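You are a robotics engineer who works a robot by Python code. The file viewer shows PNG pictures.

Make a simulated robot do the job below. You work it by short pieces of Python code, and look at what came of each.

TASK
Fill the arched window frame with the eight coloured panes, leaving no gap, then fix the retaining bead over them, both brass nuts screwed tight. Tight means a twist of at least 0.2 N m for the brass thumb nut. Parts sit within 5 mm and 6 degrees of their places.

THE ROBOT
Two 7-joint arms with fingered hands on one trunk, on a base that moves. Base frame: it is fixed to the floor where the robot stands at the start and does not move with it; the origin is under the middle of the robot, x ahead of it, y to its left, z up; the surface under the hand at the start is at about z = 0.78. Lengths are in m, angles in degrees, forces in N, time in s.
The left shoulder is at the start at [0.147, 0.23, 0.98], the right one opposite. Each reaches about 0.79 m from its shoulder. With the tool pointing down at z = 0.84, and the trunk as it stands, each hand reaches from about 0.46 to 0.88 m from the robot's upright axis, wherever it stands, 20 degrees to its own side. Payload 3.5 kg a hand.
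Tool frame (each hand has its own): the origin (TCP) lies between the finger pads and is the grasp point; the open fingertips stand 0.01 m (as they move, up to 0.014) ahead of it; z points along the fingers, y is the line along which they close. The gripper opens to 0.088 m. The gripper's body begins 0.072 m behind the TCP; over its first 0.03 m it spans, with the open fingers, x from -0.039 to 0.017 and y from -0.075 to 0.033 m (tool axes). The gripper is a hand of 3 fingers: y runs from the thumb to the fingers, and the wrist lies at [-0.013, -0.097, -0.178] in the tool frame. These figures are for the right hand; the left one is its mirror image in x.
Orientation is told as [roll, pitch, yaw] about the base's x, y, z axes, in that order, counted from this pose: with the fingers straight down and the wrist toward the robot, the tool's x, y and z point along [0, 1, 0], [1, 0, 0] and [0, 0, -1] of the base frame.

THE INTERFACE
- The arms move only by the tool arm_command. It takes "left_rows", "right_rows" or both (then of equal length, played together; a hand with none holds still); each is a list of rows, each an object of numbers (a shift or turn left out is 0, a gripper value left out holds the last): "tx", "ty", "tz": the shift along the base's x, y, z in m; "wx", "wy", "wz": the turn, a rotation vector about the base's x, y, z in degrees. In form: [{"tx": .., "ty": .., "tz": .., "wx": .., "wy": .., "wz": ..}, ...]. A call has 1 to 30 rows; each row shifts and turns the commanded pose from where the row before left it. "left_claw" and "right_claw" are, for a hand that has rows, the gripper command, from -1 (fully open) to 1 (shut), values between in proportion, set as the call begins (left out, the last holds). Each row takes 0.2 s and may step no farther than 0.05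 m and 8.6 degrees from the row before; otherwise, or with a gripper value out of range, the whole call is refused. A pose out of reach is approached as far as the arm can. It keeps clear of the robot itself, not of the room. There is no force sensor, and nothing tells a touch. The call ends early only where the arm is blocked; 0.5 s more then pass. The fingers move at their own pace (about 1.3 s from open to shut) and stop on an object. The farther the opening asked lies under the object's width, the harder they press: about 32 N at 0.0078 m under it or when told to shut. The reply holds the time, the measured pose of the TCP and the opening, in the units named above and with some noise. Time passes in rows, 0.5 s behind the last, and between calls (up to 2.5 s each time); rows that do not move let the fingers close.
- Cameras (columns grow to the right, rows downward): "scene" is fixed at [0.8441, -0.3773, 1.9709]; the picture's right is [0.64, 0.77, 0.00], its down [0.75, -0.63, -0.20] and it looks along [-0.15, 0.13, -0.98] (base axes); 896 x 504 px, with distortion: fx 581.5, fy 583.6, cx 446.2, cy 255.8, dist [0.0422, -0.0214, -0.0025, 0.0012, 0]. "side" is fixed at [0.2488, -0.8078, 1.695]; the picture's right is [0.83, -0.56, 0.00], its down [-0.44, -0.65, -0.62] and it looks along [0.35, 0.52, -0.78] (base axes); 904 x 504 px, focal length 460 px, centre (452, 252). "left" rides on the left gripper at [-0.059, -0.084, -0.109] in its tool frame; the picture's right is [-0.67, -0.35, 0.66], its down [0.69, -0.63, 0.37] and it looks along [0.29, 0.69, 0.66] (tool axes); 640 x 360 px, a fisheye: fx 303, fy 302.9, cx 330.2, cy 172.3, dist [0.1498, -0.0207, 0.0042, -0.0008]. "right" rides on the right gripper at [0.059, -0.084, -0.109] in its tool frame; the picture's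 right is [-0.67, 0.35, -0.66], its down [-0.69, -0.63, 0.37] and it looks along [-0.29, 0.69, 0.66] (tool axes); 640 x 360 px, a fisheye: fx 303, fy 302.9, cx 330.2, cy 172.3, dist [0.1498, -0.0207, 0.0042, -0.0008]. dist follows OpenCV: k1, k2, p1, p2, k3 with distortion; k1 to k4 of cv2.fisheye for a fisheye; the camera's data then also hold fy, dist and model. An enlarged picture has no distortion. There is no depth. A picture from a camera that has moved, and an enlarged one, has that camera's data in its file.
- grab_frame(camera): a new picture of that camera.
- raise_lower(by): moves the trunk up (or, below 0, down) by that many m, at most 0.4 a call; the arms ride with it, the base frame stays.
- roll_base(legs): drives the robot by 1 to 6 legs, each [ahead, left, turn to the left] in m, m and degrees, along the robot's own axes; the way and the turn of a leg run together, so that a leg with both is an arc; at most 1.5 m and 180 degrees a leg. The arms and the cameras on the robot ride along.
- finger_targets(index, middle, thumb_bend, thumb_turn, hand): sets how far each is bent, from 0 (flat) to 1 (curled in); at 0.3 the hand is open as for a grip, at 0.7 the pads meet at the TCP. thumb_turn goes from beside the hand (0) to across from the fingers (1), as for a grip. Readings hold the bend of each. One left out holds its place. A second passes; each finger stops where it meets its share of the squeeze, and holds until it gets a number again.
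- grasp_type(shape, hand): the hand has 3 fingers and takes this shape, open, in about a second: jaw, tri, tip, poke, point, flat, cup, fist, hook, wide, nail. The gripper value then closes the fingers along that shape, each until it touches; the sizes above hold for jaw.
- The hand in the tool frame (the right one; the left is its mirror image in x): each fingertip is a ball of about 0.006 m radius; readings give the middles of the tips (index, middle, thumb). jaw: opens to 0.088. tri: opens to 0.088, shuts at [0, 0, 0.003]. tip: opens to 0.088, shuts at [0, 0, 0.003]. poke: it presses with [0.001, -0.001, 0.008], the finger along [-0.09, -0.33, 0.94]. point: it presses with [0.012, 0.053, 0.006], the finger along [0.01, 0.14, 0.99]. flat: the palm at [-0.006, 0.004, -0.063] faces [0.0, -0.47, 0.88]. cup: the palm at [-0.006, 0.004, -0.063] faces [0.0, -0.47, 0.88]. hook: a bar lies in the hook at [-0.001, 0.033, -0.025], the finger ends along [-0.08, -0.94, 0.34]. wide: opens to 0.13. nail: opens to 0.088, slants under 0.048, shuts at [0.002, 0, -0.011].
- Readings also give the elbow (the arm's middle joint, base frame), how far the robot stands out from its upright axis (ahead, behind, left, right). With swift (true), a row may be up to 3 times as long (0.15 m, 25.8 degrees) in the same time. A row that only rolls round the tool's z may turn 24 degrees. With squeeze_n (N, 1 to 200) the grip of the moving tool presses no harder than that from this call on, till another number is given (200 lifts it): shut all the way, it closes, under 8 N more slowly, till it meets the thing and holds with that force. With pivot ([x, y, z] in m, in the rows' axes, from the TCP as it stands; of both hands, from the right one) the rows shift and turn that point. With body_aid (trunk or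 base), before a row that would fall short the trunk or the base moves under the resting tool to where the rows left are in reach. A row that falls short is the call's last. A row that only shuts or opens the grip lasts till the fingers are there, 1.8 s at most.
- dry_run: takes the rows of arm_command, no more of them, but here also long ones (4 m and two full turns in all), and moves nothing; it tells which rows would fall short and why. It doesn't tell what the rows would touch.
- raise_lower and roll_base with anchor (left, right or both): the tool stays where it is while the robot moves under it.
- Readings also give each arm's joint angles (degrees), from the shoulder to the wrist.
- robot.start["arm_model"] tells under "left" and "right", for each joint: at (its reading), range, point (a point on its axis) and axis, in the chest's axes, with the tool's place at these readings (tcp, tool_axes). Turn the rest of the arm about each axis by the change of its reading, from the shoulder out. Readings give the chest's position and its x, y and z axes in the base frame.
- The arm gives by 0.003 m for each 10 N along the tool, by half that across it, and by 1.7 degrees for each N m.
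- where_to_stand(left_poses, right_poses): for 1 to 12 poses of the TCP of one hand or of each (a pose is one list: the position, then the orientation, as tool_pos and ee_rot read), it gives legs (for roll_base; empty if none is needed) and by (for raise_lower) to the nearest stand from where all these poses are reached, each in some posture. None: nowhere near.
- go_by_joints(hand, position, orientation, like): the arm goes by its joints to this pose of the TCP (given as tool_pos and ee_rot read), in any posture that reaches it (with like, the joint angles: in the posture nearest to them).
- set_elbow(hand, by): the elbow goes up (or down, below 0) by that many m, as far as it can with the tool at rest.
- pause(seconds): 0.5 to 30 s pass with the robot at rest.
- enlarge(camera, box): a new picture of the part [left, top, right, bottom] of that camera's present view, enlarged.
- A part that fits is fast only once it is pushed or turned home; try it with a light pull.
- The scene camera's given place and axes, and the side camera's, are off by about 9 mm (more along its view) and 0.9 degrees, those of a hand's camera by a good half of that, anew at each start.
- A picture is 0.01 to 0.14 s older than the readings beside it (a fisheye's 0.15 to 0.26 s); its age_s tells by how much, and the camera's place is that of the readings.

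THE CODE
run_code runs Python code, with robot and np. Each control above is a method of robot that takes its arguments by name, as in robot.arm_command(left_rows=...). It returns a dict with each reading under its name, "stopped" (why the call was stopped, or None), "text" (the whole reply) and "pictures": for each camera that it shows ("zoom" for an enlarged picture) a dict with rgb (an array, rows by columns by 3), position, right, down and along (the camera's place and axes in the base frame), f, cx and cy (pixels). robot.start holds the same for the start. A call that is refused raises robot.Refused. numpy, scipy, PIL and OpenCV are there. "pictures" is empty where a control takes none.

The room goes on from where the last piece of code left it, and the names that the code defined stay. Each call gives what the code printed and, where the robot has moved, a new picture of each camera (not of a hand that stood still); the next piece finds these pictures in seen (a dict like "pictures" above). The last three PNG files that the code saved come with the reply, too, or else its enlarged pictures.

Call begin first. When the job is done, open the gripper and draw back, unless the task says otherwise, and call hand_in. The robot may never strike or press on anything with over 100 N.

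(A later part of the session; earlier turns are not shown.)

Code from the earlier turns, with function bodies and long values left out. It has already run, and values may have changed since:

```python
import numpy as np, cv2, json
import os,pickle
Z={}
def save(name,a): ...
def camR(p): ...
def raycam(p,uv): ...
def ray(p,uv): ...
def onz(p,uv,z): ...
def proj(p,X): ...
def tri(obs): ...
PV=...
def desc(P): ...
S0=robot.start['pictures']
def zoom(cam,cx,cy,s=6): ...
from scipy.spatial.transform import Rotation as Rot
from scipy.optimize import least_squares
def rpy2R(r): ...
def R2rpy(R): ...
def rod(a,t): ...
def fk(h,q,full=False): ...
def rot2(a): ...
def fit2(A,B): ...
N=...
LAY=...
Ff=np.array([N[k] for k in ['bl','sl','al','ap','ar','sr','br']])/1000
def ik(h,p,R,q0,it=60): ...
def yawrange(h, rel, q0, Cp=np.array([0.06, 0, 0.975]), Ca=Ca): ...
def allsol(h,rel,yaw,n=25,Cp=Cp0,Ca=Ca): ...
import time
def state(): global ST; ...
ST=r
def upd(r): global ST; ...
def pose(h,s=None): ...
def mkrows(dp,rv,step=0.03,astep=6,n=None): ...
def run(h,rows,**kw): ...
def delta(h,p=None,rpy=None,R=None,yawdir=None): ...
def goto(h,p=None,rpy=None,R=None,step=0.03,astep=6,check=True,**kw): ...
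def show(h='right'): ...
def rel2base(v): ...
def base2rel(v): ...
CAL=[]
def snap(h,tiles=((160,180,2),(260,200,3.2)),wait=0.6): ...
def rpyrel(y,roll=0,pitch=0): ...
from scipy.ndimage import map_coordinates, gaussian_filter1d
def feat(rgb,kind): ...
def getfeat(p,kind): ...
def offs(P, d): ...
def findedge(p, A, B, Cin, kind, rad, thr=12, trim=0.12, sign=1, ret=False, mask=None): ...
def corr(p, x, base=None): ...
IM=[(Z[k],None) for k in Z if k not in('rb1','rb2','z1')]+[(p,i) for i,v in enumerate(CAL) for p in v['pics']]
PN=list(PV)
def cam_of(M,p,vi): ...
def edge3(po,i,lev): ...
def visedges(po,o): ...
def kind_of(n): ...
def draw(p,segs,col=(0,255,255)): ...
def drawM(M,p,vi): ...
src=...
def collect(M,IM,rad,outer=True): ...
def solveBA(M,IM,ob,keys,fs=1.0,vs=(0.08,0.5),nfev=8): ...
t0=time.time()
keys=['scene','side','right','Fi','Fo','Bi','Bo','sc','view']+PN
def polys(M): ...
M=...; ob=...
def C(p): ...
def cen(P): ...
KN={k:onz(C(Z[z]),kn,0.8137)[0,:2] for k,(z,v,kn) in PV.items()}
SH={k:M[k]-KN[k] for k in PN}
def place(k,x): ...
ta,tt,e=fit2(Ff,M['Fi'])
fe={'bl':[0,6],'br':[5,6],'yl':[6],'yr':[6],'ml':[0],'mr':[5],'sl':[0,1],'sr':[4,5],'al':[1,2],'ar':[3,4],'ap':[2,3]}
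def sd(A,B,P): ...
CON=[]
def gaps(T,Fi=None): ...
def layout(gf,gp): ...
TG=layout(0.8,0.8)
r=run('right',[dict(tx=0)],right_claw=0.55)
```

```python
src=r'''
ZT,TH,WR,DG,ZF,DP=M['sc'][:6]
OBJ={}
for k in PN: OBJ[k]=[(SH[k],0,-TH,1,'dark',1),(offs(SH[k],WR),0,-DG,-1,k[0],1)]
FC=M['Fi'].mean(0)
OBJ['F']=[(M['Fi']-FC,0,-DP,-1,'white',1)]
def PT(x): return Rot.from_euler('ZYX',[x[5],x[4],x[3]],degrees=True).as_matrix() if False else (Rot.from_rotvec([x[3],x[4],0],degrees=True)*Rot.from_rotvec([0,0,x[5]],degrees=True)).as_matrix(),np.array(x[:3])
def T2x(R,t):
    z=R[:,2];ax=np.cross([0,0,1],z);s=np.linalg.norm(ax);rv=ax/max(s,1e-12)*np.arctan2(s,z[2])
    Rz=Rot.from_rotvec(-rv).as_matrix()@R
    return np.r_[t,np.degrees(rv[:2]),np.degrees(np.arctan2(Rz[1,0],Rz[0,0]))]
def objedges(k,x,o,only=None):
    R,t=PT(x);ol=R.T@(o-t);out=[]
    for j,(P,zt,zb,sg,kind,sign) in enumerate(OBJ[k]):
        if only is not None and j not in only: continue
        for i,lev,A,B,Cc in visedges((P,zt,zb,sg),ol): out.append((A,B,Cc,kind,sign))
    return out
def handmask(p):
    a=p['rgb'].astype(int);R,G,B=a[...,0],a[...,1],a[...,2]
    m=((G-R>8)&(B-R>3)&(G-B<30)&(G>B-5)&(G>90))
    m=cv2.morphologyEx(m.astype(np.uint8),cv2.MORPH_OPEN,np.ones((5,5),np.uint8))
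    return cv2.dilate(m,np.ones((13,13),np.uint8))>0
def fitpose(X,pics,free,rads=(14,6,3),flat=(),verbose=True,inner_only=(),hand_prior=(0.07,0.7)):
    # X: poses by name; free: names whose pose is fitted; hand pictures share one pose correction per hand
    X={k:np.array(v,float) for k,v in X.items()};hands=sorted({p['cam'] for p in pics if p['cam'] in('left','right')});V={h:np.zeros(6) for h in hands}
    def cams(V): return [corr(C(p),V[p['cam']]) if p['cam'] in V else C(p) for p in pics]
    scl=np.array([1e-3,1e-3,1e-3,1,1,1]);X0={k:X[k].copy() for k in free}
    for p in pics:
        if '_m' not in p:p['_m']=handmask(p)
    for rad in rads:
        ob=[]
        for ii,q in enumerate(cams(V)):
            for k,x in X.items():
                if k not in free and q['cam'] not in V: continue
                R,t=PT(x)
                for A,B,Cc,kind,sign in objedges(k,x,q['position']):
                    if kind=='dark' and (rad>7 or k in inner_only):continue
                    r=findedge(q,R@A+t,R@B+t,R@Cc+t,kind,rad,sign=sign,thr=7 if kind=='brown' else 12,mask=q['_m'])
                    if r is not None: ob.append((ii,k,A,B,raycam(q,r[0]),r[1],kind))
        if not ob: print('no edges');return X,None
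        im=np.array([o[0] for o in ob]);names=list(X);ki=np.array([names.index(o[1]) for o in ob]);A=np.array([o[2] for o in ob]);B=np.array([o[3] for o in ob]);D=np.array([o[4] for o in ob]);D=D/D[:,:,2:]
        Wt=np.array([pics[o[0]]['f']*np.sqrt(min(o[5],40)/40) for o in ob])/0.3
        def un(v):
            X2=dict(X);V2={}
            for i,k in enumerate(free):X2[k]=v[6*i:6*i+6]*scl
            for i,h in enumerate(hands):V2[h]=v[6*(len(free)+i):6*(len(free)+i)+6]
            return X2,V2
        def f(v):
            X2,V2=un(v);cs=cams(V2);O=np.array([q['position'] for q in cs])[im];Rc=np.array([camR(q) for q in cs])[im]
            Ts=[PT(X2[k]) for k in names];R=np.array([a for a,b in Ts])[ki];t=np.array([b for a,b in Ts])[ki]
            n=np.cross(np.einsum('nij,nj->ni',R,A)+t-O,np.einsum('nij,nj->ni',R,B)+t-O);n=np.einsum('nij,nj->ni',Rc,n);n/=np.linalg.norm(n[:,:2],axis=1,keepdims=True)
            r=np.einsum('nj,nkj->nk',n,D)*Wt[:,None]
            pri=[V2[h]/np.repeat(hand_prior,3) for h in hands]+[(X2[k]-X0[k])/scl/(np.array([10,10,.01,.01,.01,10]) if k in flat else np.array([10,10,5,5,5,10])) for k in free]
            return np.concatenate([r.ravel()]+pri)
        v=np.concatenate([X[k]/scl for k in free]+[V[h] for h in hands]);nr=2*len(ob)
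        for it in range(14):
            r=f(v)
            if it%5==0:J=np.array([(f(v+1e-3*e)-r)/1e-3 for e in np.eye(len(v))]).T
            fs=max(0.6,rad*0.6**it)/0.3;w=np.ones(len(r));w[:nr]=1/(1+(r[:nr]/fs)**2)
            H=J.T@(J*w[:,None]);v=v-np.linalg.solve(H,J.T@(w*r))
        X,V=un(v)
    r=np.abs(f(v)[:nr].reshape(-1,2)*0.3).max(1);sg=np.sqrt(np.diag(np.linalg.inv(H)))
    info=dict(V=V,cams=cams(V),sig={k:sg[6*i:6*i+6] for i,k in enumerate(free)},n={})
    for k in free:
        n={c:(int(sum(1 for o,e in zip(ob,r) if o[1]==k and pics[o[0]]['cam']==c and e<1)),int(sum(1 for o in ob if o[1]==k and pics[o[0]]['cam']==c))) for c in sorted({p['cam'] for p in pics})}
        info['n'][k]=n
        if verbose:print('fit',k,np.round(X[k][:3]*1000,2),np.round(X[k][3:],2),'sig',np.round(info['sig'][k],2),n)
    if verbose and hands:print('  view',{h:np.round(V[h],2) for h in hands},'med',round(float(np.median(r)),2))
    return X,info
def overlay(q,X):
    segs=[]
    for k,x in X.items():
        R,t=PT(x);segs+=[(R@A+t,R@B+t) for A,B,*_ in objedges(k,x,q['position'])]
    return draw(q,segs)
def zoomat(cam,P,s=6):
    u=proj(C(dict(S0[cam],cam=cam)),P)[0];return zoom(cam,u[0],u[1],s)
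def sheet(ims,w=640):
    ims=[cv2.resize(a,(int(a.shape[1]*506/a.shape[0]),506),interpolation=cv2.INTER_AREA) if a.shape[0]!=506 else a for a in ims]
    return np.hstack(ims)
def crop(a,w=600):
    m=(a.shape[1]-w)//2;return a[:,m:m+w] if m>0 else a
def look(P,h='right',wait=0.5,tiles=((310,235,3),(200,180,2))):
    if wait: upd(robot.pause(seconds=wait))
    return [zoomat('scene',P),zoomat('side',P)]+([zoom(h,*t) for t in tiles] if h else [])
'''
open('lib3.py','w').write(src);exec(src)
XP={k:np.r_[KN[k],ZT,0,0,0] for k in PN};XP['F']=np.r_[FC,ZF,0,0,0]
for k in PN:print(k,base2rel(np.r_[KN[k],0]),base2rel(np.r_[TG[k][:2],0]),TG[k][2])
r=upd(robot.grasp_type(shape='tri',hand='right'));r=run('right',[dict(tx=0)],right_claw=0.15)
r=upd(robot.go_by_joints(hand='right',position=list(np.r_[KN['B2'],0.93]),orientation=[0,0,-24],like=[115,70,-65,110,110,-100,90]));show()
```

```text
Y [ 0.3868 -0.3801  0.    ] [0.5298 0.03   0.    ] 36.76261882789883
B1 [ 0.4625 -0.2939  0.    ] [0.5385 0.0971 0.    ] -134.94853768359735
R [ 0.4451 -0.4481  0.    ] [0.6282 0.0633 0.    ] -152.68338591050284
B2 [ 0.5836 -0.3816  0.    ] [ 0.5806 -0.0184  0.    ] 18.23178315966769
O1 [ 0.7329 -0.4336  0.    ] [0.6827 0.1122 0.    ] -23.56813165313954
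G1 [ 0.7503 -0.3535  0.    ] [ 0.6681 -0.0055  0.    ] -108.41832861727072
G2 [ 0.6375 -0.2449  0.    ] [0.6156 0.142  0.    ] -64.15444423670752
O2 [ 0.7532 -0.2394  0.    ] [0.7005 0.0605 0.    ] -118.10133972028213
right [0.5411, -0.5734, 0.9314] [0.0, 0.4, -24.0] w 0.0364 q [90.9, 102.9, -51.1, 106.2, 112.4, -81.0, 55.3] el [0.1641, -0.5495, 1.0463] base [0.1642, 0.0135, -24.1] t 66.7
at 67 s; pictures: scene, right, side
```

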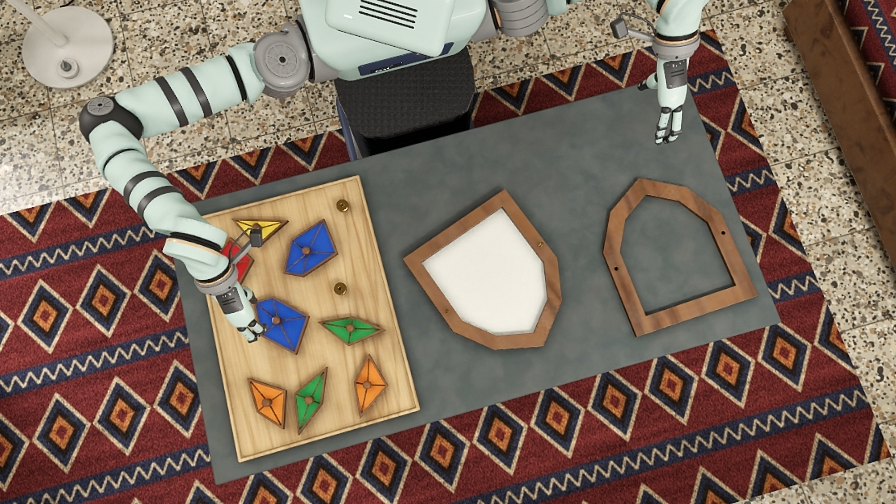

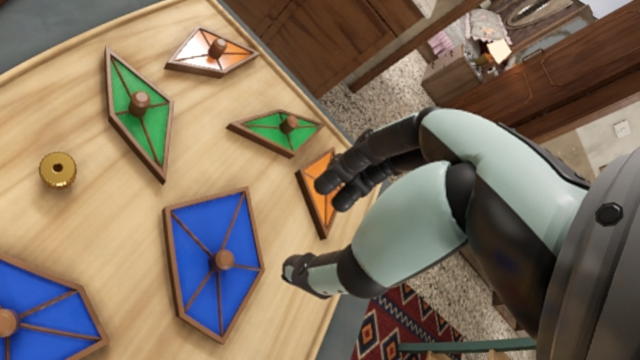

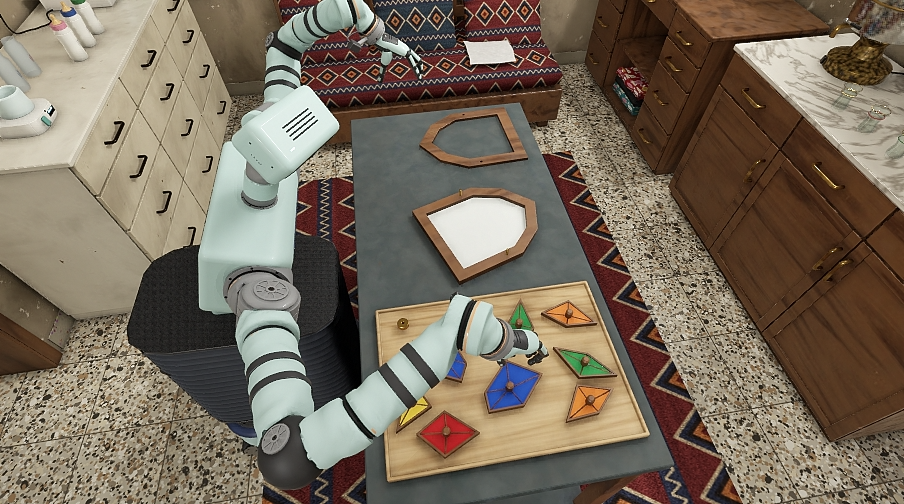

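```python
goto('right',np.r_[KN['B2'],0.826],[0,0,-24],step=0.02);show()
pics=look(np.r_[KN['B2'],0.81]);show();print(ST['right_fingertips'])
X,info=fitpose({'B2':XP['B2']},pics,['B2'])
print(XP['B2'])
def tips(h):
    p,R=pose(h);return np.array(ST[h+'_fingertips'])@R.T+p
def drawtips(q,im,h='right'):
    for t in tips(h):
        u=proj(q,t)[0];d=(t-q['position'])@q['along'];cv2.circle(im,tuple(int(x) for x in np.round(u)),int(0.006*q['f']/d),(255,0,255),1,cv2.LINE_AA)
    return im
save('a.png',sheet([crop(drawtips(q,overlay(q,X))) for q in info['cams'][:3]]))
```

```text
right [0.5402, -0.572, 0.8241] [0.2, -0.4, -23.8] w 0.0364 q [77.6, 103.5, -56.1, 112.7, 94.1, -60.0, 57.0] el [0.1558, -0.5483, 1.0311] base [0.1642, 0.0135, -24.1] t 68.4
right [0.5401, -0.5718, 0.8242] [0.2, -0.4, -23.8] w 0.0364 q [77.6, 103.5, -56.1, 112.8, 94.1, -60.0, 57.1] el [0.1558, -0.5483, 1.0311] base [0.1642, 0.0135, -24.1] t 68.9
[[0.0072, 0.0239, 0.0042], [-0.0073, 0.0232, 0.0026], [0.0003, -0.0251, 0.003]]
no edges
[ 0.5411 -0.5732  0.7973  0.      0.      0.    ]
Traceback (most recent call last):
  File "code21", line 11, in <module>
    save('a.png',sheet([crop(drawtips(q,overlay(q,X))) for q in info['cams'][:3]]))
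                                                                ~~~~^^^^^^^^
TypeError: 'NoneType' object is not subscriptable
at 69 s; pictures: scene, right, side, 147_zoom.png, 148_zoom.png, 149_zoom.png
```

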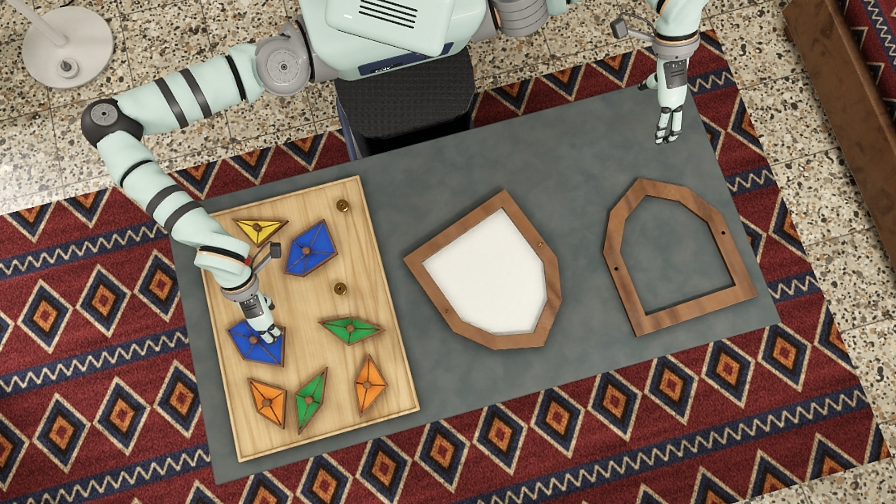

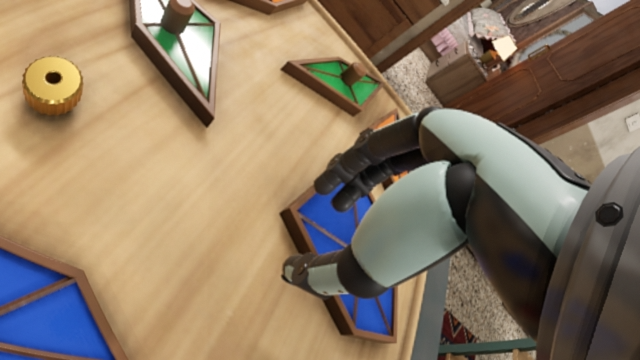

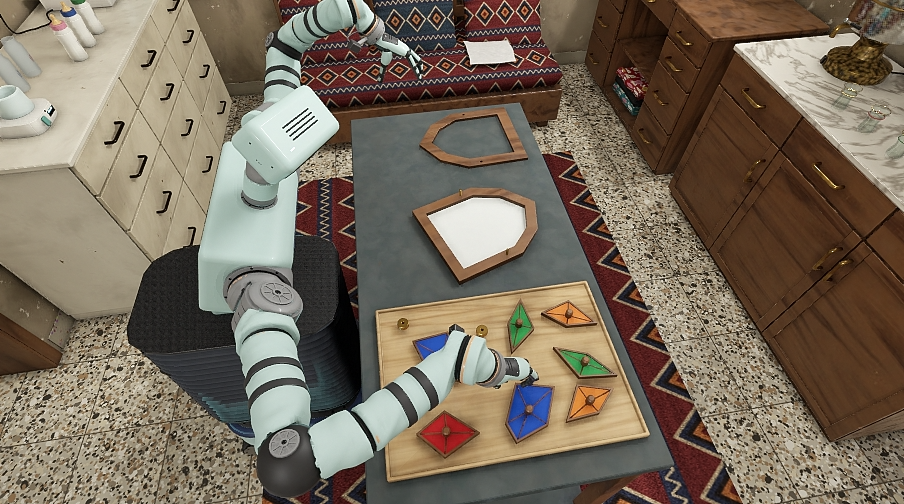

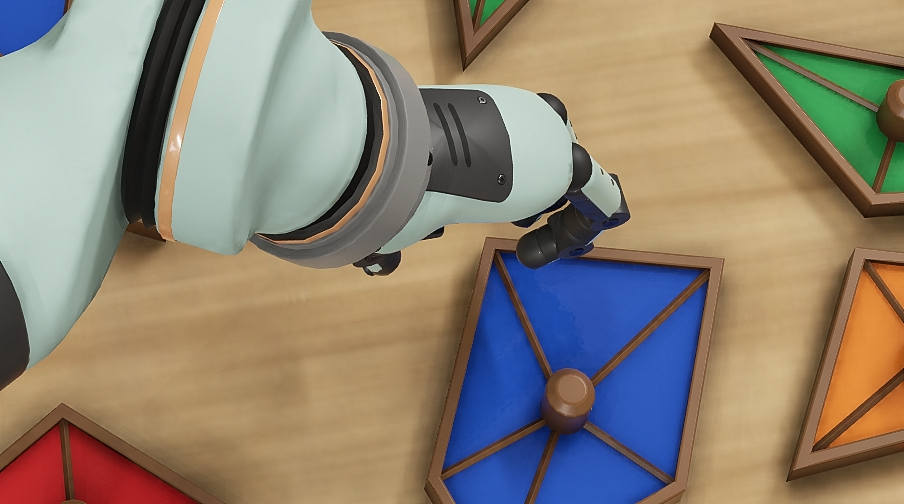

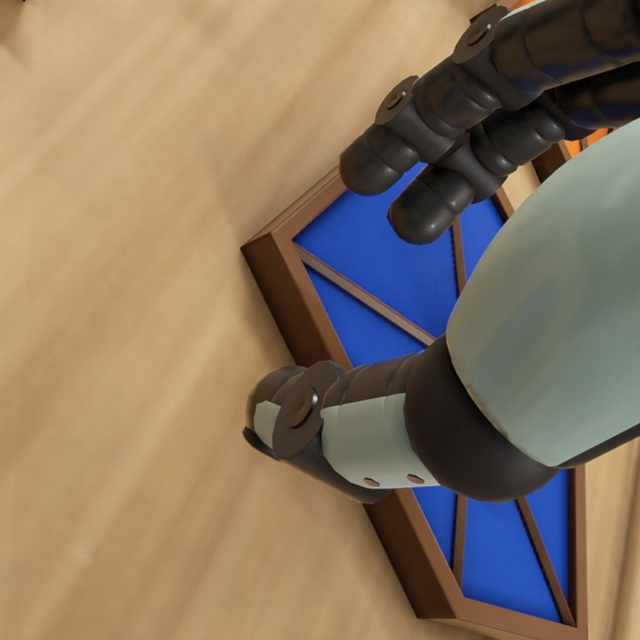

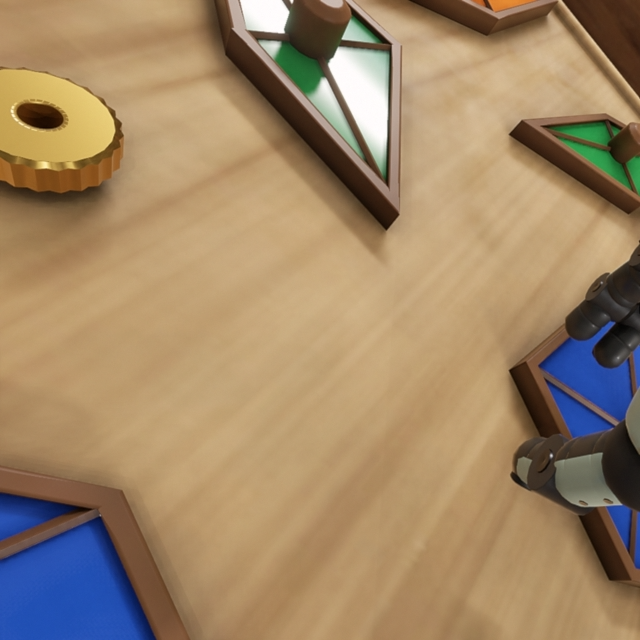

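```python
cams=[C(p) for p in pics]
print(tips('right'))
save('a.png',np.vstack([drawtips(q,overlay(q,{'B2':XP['B2']}))[:504,:896] for q in cams[:2]]));save('b.png',drawtips(cams[2],cams[2]['rgb'].copy()))
print(ST['text'])
```

```text
[[ 0.5649 -0.5749  0.8202]
 [ 0.5584 -0.5878  0.8217]
 [ 0.5173 -0.5614  0.821 ]]
time: 68.9
left_tool_pos: [0.7281, 0.1606, 1.0466]
left_ee_rot: [0.1, 0.0, -24.1]
left_gripper_width: 0.0876
left_shape: jaw
left_bend: [0.3, 0.3, 0.3, 0.97]
left_fingertips: [[-0.0047, 0.0487, 0.0023], [0.0087, 0.0505, 0.0035], [-0.0003, -0.0498, 0.0014]]
left_joint angles: [132.9, 116.1, -67.2, 118.9, 138.1, -109.7, 71.2]
left_elbow: [0.5218, 0.4246, 1.0635]
right_tool_pos: [0.5401, -0.5718, 0.8242]
right_ee_rot: [0.2, -0.4, -23.8]
right_gripper_width: 0.0364
right_shape: tri
right_bend: [0.53, 0.53, 0.53, 1.0]
right_fingertips: [[0.0072, 0.0239, 0.0042], [-0.0073, 0.0232, 0.0026], [0.0003, -0.0251, 0.003]]
right_joint angles: [77.6, 103.5, -56.1, 112.8, 94.1, -60.0, 57.1]
right_elbow: [0.1558, -0.5483, 1.0311]
trunk travel left (down, up): [-0.067, 0.388]
robot x, y, heading: [0.1642, 0.0135, -24.1]
stands out: [0.638, 0.261, 0.592, 0.592]
chest position: [0.2467, -0.0213, 0.9753]
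chest axes: [[0.8413, -0.3786, -0.3857], [0.4104, 0.9119, 0.0001], [0.3517, -0.1584, 0.9226]]
at 69 s; pictures: a.png, b.png
```

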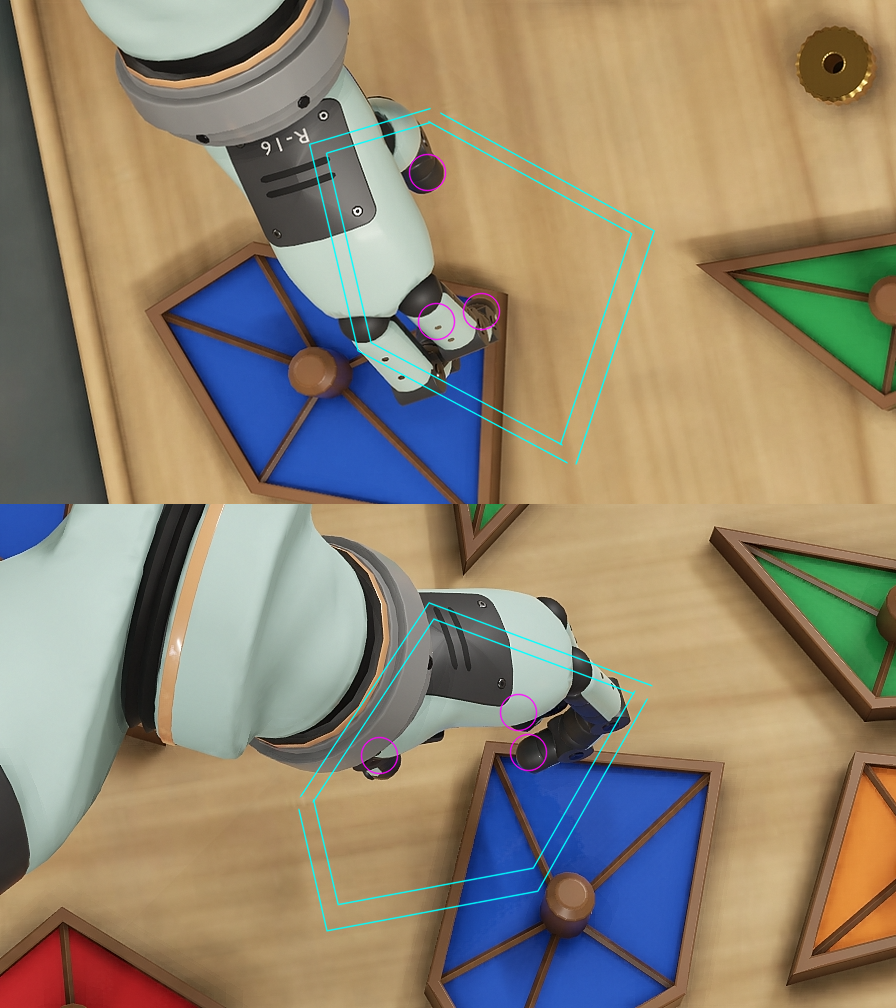

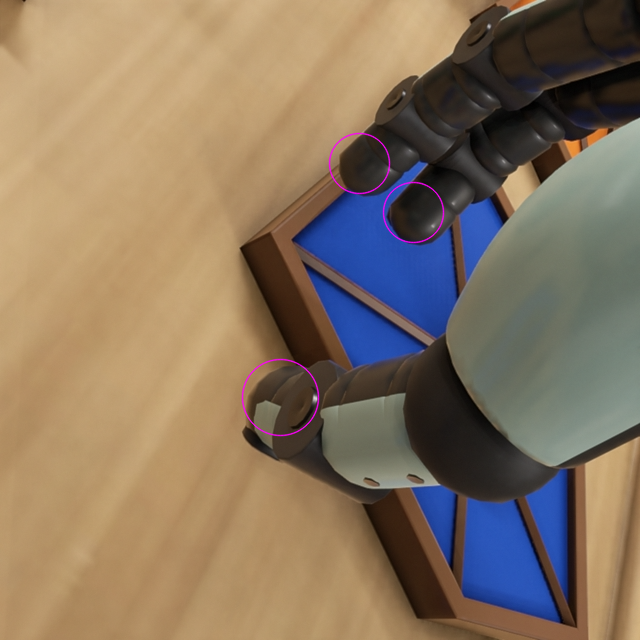

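```python
goto('right',np.r_[KN['B2']+[-0.02,0.05],0.90],[0,0,-24],step=0.015);show()
src=r'''
def colmask(rgb,c):
    a=rgb.astype(int);R,G,B=a[...,0],a[...,1],a[...,2]
    return {'B':(B-R>70)&(B-G>45),'G':(G-R>45)&(G-B>30),'R':(R-G>110)&(G<85)&(abs(G-B)<30),'Y':(R>190)&(G>175)&(G-B>100),'O':(R>200)&(R-G>70)&(G-B>55)&(R-B>160)}[c]
def coarse(k,p,near,z=None,rmax=0.09):
    z=ZT if z is None else z
    q=C(p);m=colmask(p['rgb'],k[0]);g=np.arange(-0.16,0.16,0.001);gx,gy=np.meshgrid(g+near[0],g+near[1])
    u=proj(q,np.c_[gx.ravel(),gy.ravel(),np.full(gx.size,z-DG/2)]);mm=map_coordinates(m.astype(np.float32),[u[:,1],u[:,0]],order=1).reshape(gx.shape)
    best=(-1e9,)
    for a in range(-180,180,2):
        T=np.zeros((161,161),np.float32)
        cv2.fillPoly(T,[np.round(((SH[k]@rot2(a).T)*1000+80)*16).astype(np.int32)],-2.0,shift=4)
        cv2.fillPoly(T,[np.round(((offs(SH[k],WR)@rot2(a).T)*1000+80)*16).astype(np.int32)],1.0,shift=4)
        s=cv2.matchTemplate(mm,T,cv2.TM_CCORR);j,i=np.unravel_index(s.argmax(),s.shape)
        if s[j,i]>best[0]:best=(s[j,i],near[0]+g[i+80],near[1]+g[j+80],a)
    return np.r_[best[1],best[2],z,0,0,best[3]]
'''
open('lib4.py','w').write(src);exec(src)
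upd(robot.pause(seconds=0.5))
p=zoomat('scene',[0.56,-0.63,0.8],4)
x=coarse('B2',p,[0.56,-0.63]);print(x)
pics=look(x[:3])
X,info=fitpose({'B2':x},pics[:2],['B2'])
save('a.png',sheet([crop(overlay(q,X)) for q in info['cams'][:2]]))
XP['B2']=X['B2']
for k in PN:
    if k!='B2': X,info=fitpose({k:XP[k]},look(XP[k][:3],None,0),[k],flat=[k]);print('   moved',np.round((X[k]-XP[k])[[0,1,5]]*[1000,1000,1],2))
```

```text
right [0.5226, -0.5248, 0.8995] [-0.2, 0.1, -24.1] w 0.0364 q [85.6, 107.2, -49.5, 120.2, 106.3, -76.0, 65.5] el [0.1392, -0.5407, 1.051] base [0.1642, 0.0135, -24.1] t 70.9
[ 0.543  -0.63    0.7973  0.      0.     16.    ]
fit B2 [ 543.45 -630.26  797.43] [ 0.01  0.18 16.91] sig [0.03 0.03 0.07 0.19 0.14 0.04] {'scene': (9, 9), 'side': (10, 10)}
fit Y [ 362.12 -491.4   797.34] [-0.    0.   -0.01] sig [0.04 0.05 0.01 0.01 0.01 0.08] {'scene': (4, 4), 'side': (6, 6)}
   moved [ 0.   -0.   -0.01]
fit B1 [ 466.36 -443.58  797.34] [0.   0.   0.02] sig [0.02 0.03 0.01 0.01 0.01 0.05] {'scene': (9, 9), 'side': (8, 8)}
   moved [0.01 0.03 0.02]
fit R [ 387.49 -577.27  797.34] [-0.   -0.   -0.02] sig [0.04 0.03 0.01 0.01 0.01 0.07] {'scene': (3, 4), 'side': (7, 8)}
   moved [-0.02  0.04 -0.02]
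fit O1 [ 656.1  -681.53  797.34] [ 0.    0.   -0.01] sig [0.04 0.02 0.01 0.01 0.01 0.04] {'scene': (8, 8), 'side': (8, 8)}
   moved [-0.04  0.01 -0.01]
fit G1 [ 704.71 -615.55  797.34] [-0.    0.    0.02] sig [0.03 0.05 0.01 0.01 0.01 0.04] {'scene': (7, 7), 'side': (8, 8)}
   moved [-0.07  0.01  0.02]
fit G2 [ 646.13 -470.3   797.34] [-0.   -0.    0.01] sig [0.05 0.04 0.01 0.01 0.01 0.05] {'scene': (7, 7), 'side': (5, 6)}
   moved [-0.02  0.03  0.01]
fit O2 [ 753.97 -512.69  797.34] [ 0. -0.  0.] sig [0.04 0.03 0.01 0.01 0.01 0.06] {'scene': (6, 6), 'side': (8, 8)}
   moved [-0.   -0.06  0.  ]
at 72 s; pictures: scene, right, side, a.png
```

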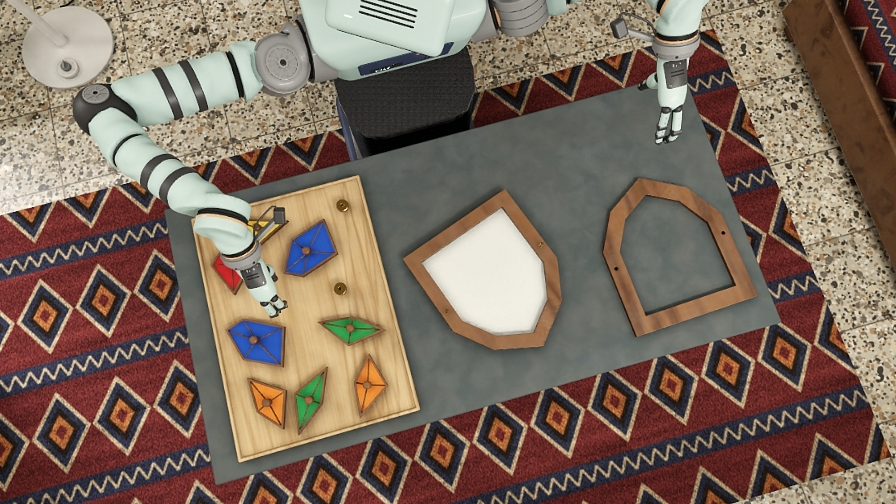

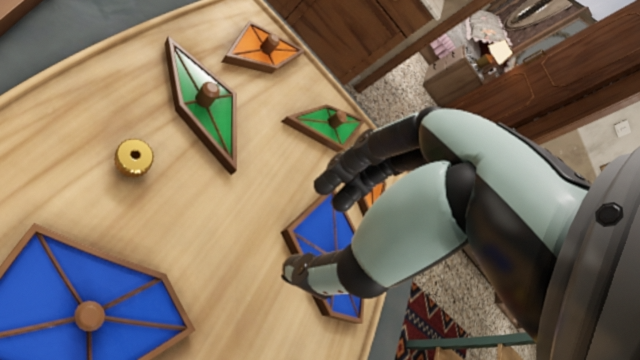

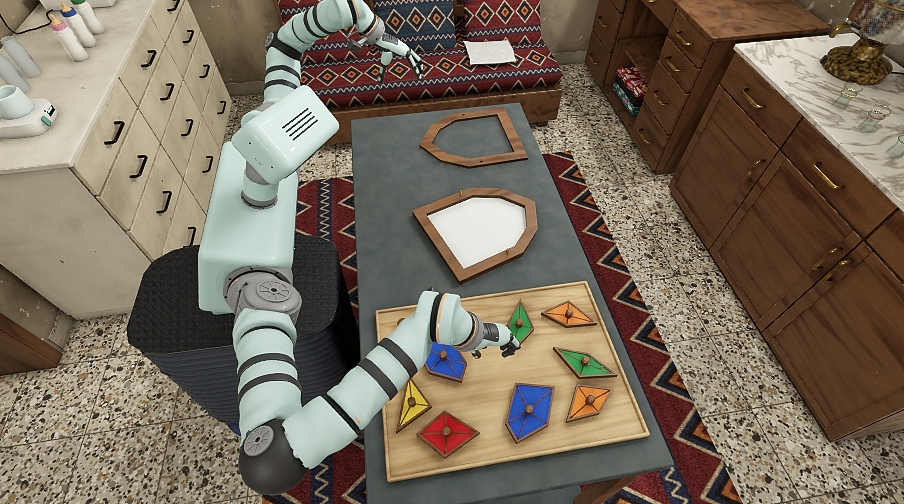

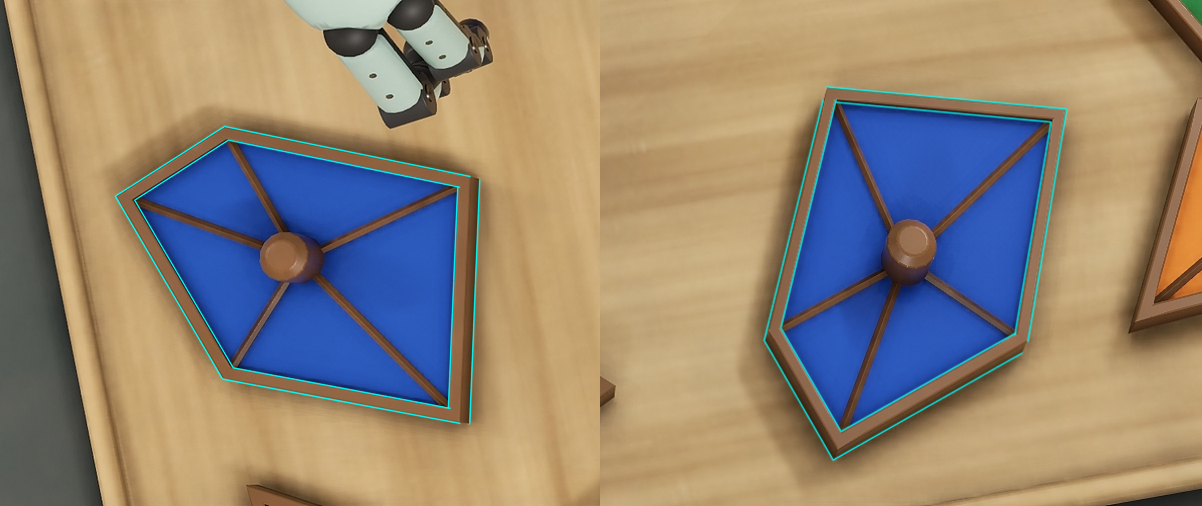

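```python
k='B2'
goto('right',np.r_[XP[k][:2],0.86],[0,0,-24],step=0.02);show()
goto('right',np.r_[XP[k][:2],0.828],[0,0,-24],step=0.008);show()
pics=look(XP[k][:3]);X,info=fitpose({k:XP[k]},pics,[k])
print(np.round((X[k]-XP[k])[[0,1,5]]*[1000,1000,1],2))
if np.linalg.norm(X[k][:2]-XP[k][:2])<0.001:
    goto('right',np.r_[XP[k][:2],0.8095],[0,0,-24],step=0.005);show()
    pics=look(XP[k][:3]);X,info=fitpose({k:XP[k]},pics,[k]);print(tips('right'))
save('a.png',sheet([crop(drawtips(q,overlay(q,X))) for q in info['cams'][:3]]))
```

```text
right [0.5433, -0.6311, 0.8621] [-0.2, 0.1, -24.1] w 0.0364 q [78.9, 102.0, -52.3, 98.5, 106.4, -65.2, 41.8] el [0.1613, -0.55, 1.0291] base [0.1642, 0.0135, -24.1] t 73.6
right [0.5417, -0.6299, 0.8275] [0.3, 0.1, -24.0] w 0.0364 q [74.9, 101.5, -53.7, 99.8, 101.9, -58.6, 42.0] el [0.1636, -0.5534, 1.0249] base [0.1642, 0.0135, -24.1] t 75.0
fit B2 [ 543.48 -630.24  797.36] [ 0.17  0.05 16.94] sig [0.04 0.03 0.12 0.11 0.09 0.05] {'right': (18, 18), 'scene': (6, 6), 'side': (8, 8)}
  view {'right': array([ 0.04,  0.03, -0.01,  0.73, -1.01,  0.11])} med 0.17
[0.03 0.02 0.03]
right [0.5437, -0.6303, 0.8092] [0.2, -0.3, -24.0] w 0.0364 q [73.0, 100.7, -54.4, 100.2, 98.5, -55.4, 42.7] el [0.1624, -0.5554, 1.0183] base [0.1642, 0.0135, -24.1] t 76.7
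fit B2 [ 543.47 -630.25  797.35] [ 0.24  0.13 16.92] sig [0.03 0.03 0.11 0.09 0.08 0.04] {'right': (18, 18), 'scene': (6, 6), 'side': (8, 8)}
  view {'right': array([-0.02,  0.  , -0.03, -0.51,  0.49,  1.03])} med 0.16
[[ 0.5687 -0.6333  0.8053]
 [ 0.5621 -0.6463  0.8069]
 [ 0.5211 -0.6197  0.8063]]
at 77 s; pictures: scene, right, side, a.png
```

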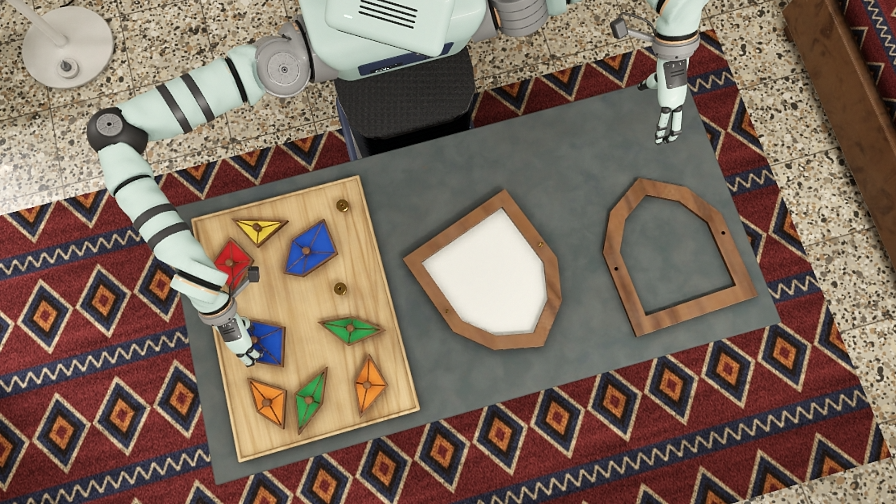

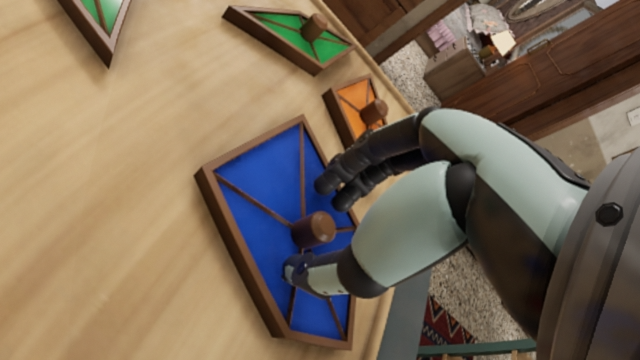

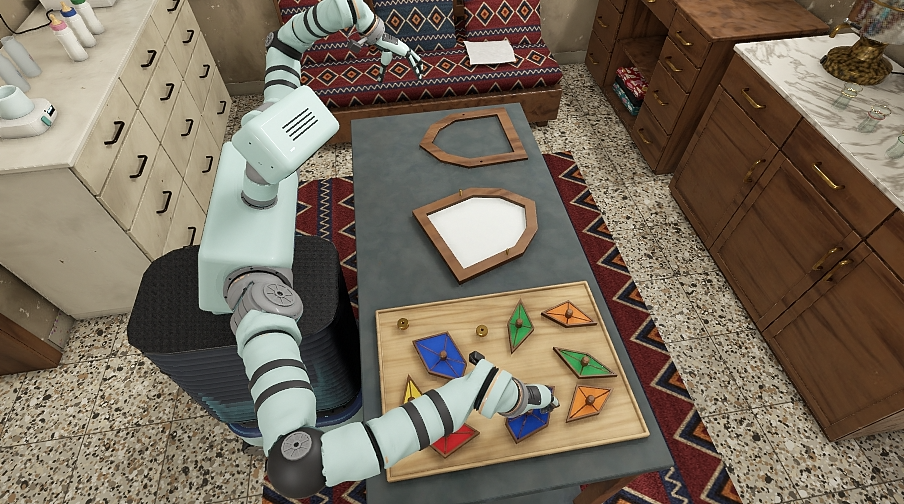

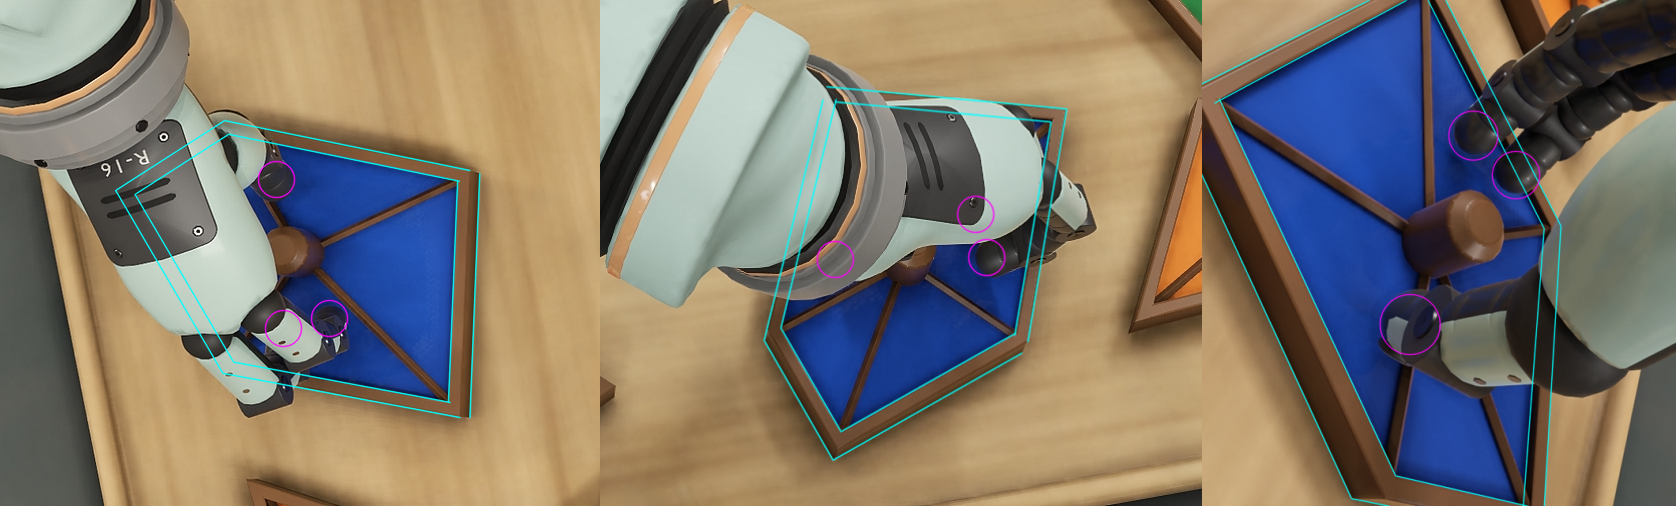

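```python
r=run('right',[dict(tx=0)]*3,right_claw=1,squeeze_n=10);show();print(ST['right_fingertips'])
pics=look(XP[k][:3]);X,info=fitpose({k:XP[k]},pics,[k]);print(ST['right_fingertips'],ST['right_gripper_width'])
r=run('right',mkrows([0,0,0.02],[0,0,0],0.005));show()
x=X[k]+[0,0,0.02,0,0,0]
pics=look(x[:3]);X,info=fitpose({k:x},pics,[k]);print(ST['right_fingertips'],ST['right_gripper_width'])
save('a.png',sheet([crop(drawtips(q,overlay(q,X))) for q in info['cams'][:3]]))
```

```text
right [0.5438, -0.6302, 0.8094] [0.2, -0.3, -24.0] w 0.0069 q [73.0, 100.7, -54.4, 100.2, 98.5, -55.4, 42.7] el [0.1624, -0.5554, 1.0183] base [0.1642, 0.0135, -24.1] t 79.1
[[0.008, 0.0046, 0.0042], [-0.0076, 0.0088, 0.0037], [0.0004, -0.0149, 0.0025]]
fit B2 [ 541.9  -631.13  797.39] [ 0.2   0.09 17.78] sig [0.03 0.03 0.11 0.1  0.08 0.05] {'right': (17, 17), 'scene': (6, 6), 'side': (8, 8)}
  view {'right': array([-0.  , -0.  , -0.03, -0.63,  0.34,  1.27])} med 0.18
[[0.0087, 0.0023, 0.0039], [-0.0074, 0.008, 0.0032], [-0.0008, -0.015, 0.0022]] 0.0058
right [0.5459, -0.6297, 0.8294] [0.2, -0.3, -24.0] w 0.0054 q [74.7, 101.2, -53.2, 99.8, 101.4, -58.8, 42.3] el [0.1622, -0.5512, 1.0232] base [0.1642, 0.0135, -24.1] t 80.7
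fit B2 [ 542.68 -631.51  817.12] [ 0.    1.77 16.44] sig [0.04 0.03 0.14 0.1  0.09 0.05] {'right': (12, 15), 'scene': (5, 6), 'side': (7, 8)}
  view {'right': array([ 0.04,  0.02,  0.  ,  0.16, -0.71,  0.57])} med 0.32
[[0.0078, 0.0036, 0.0038], [-0.0074, 0.008, 0.0032], [0.0008, -0.0141, 0.0018]] 0.0054
at 81 s; pictures: scene, right, side, a.png
```

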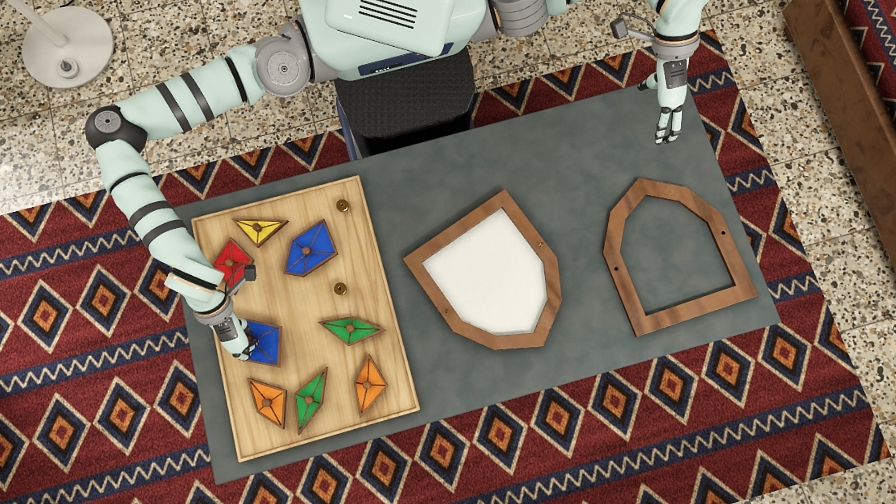

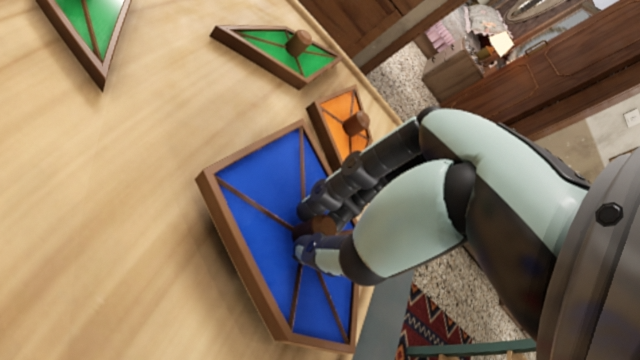

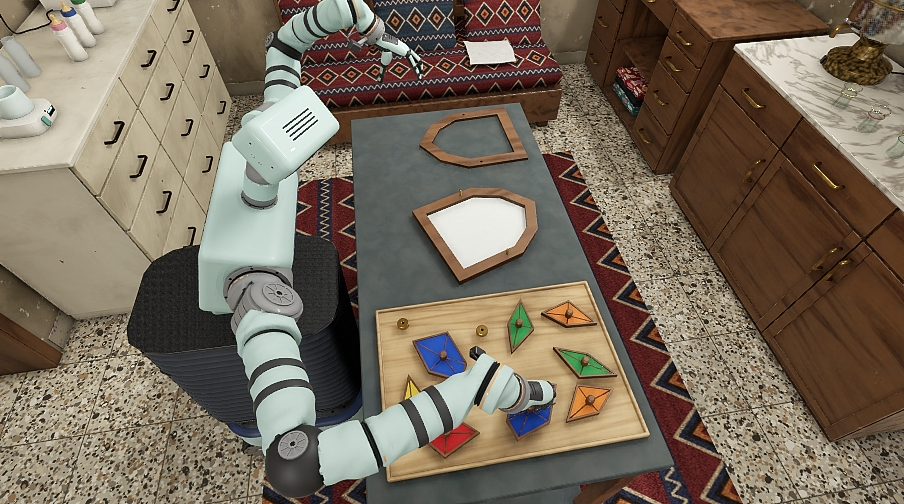

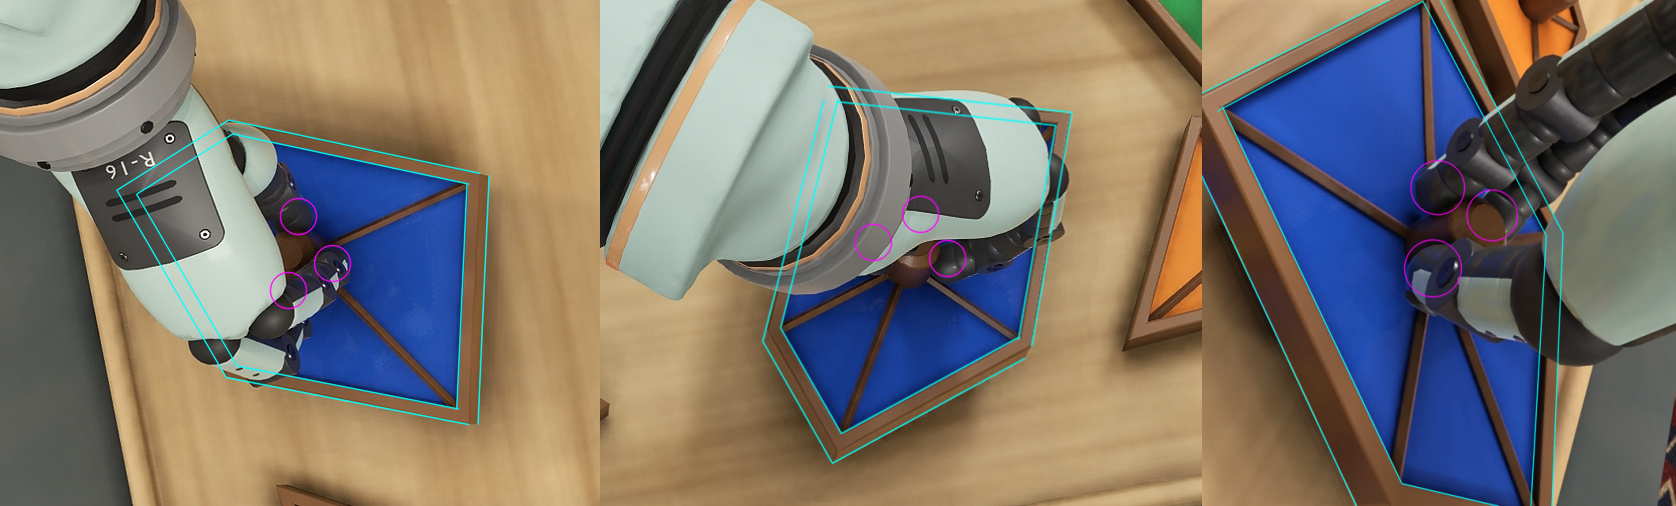

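```python
for i in range(3):
    pics=look(X[k][:3],wait=1.5);X,info=fitpose({k:X[k]},pics,[k]);print(ST['right_fingertips'],ST['right_gripper_width'],ST['right_bend'])
a=zoom('right',325,228,6);save('a.png',a['rgb'])
```

```text
fit B2 [ 542.7  -631.51  817.03] [ 0.01  1.76 16.45] sig [0.04 0.03 0.14 0.1  0.09 0.05] {'right': (12, 15), 'scene': (5, 6), 'side': (7, 8)}
  view {'right': array([ 0.04,  0.02, -0.  ,  0.17, -0.72,  0.57])} med 0.37
[[0.0078, 0.0036, 0.0038], [-0.0074, 0.008, 0.0032], [0.0008, -0.0141, 0.0018]] 0.0054 [0.69, 0.68, 0.63, 1.0]
fit B2 [ 542.69 -631.5   817.02] [ 0.01  1.76 16.45] sig [0.04 0.03 0.14 0.1  0.09 0.05] {'right': (12, 15), 'scene': (5, 6), 'side': (7, 8)}
  view {'right': array([ 0.04,  0.02,  0.  ,  0.16, -0.72,  0.56])} med 0.36
[[0.0078, 0.0036, 0.0038], [-0.0074, 0.008, 0.0032], [0.0008, -0.0141, 0.0018]] 0.0054 [0.69, 0.68, 0.63, 1.0]
fit B2 [ 542.54 -631.87  817.17] [-0.55  2.02 14.51] sig [0.04 0.03 0.15 0.1  0.09 0.05] {'right': (11, 15), 'scene': (5, 6), 'side': (7, 8)}
  view {'right': array([-0.01,  0.04,  0.05,  0.31, -0.73,  0.61])} med 0.33
[[0.0084, 0.0026, 0.0042], [-0.0083, 0.0069, 0.0032], [0.0008, -0.0141, 0.0018]] 0.006 [0.7, 0.69, 0.63, 1.0]
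at 86 s; pictures: scene, side, a.png
```

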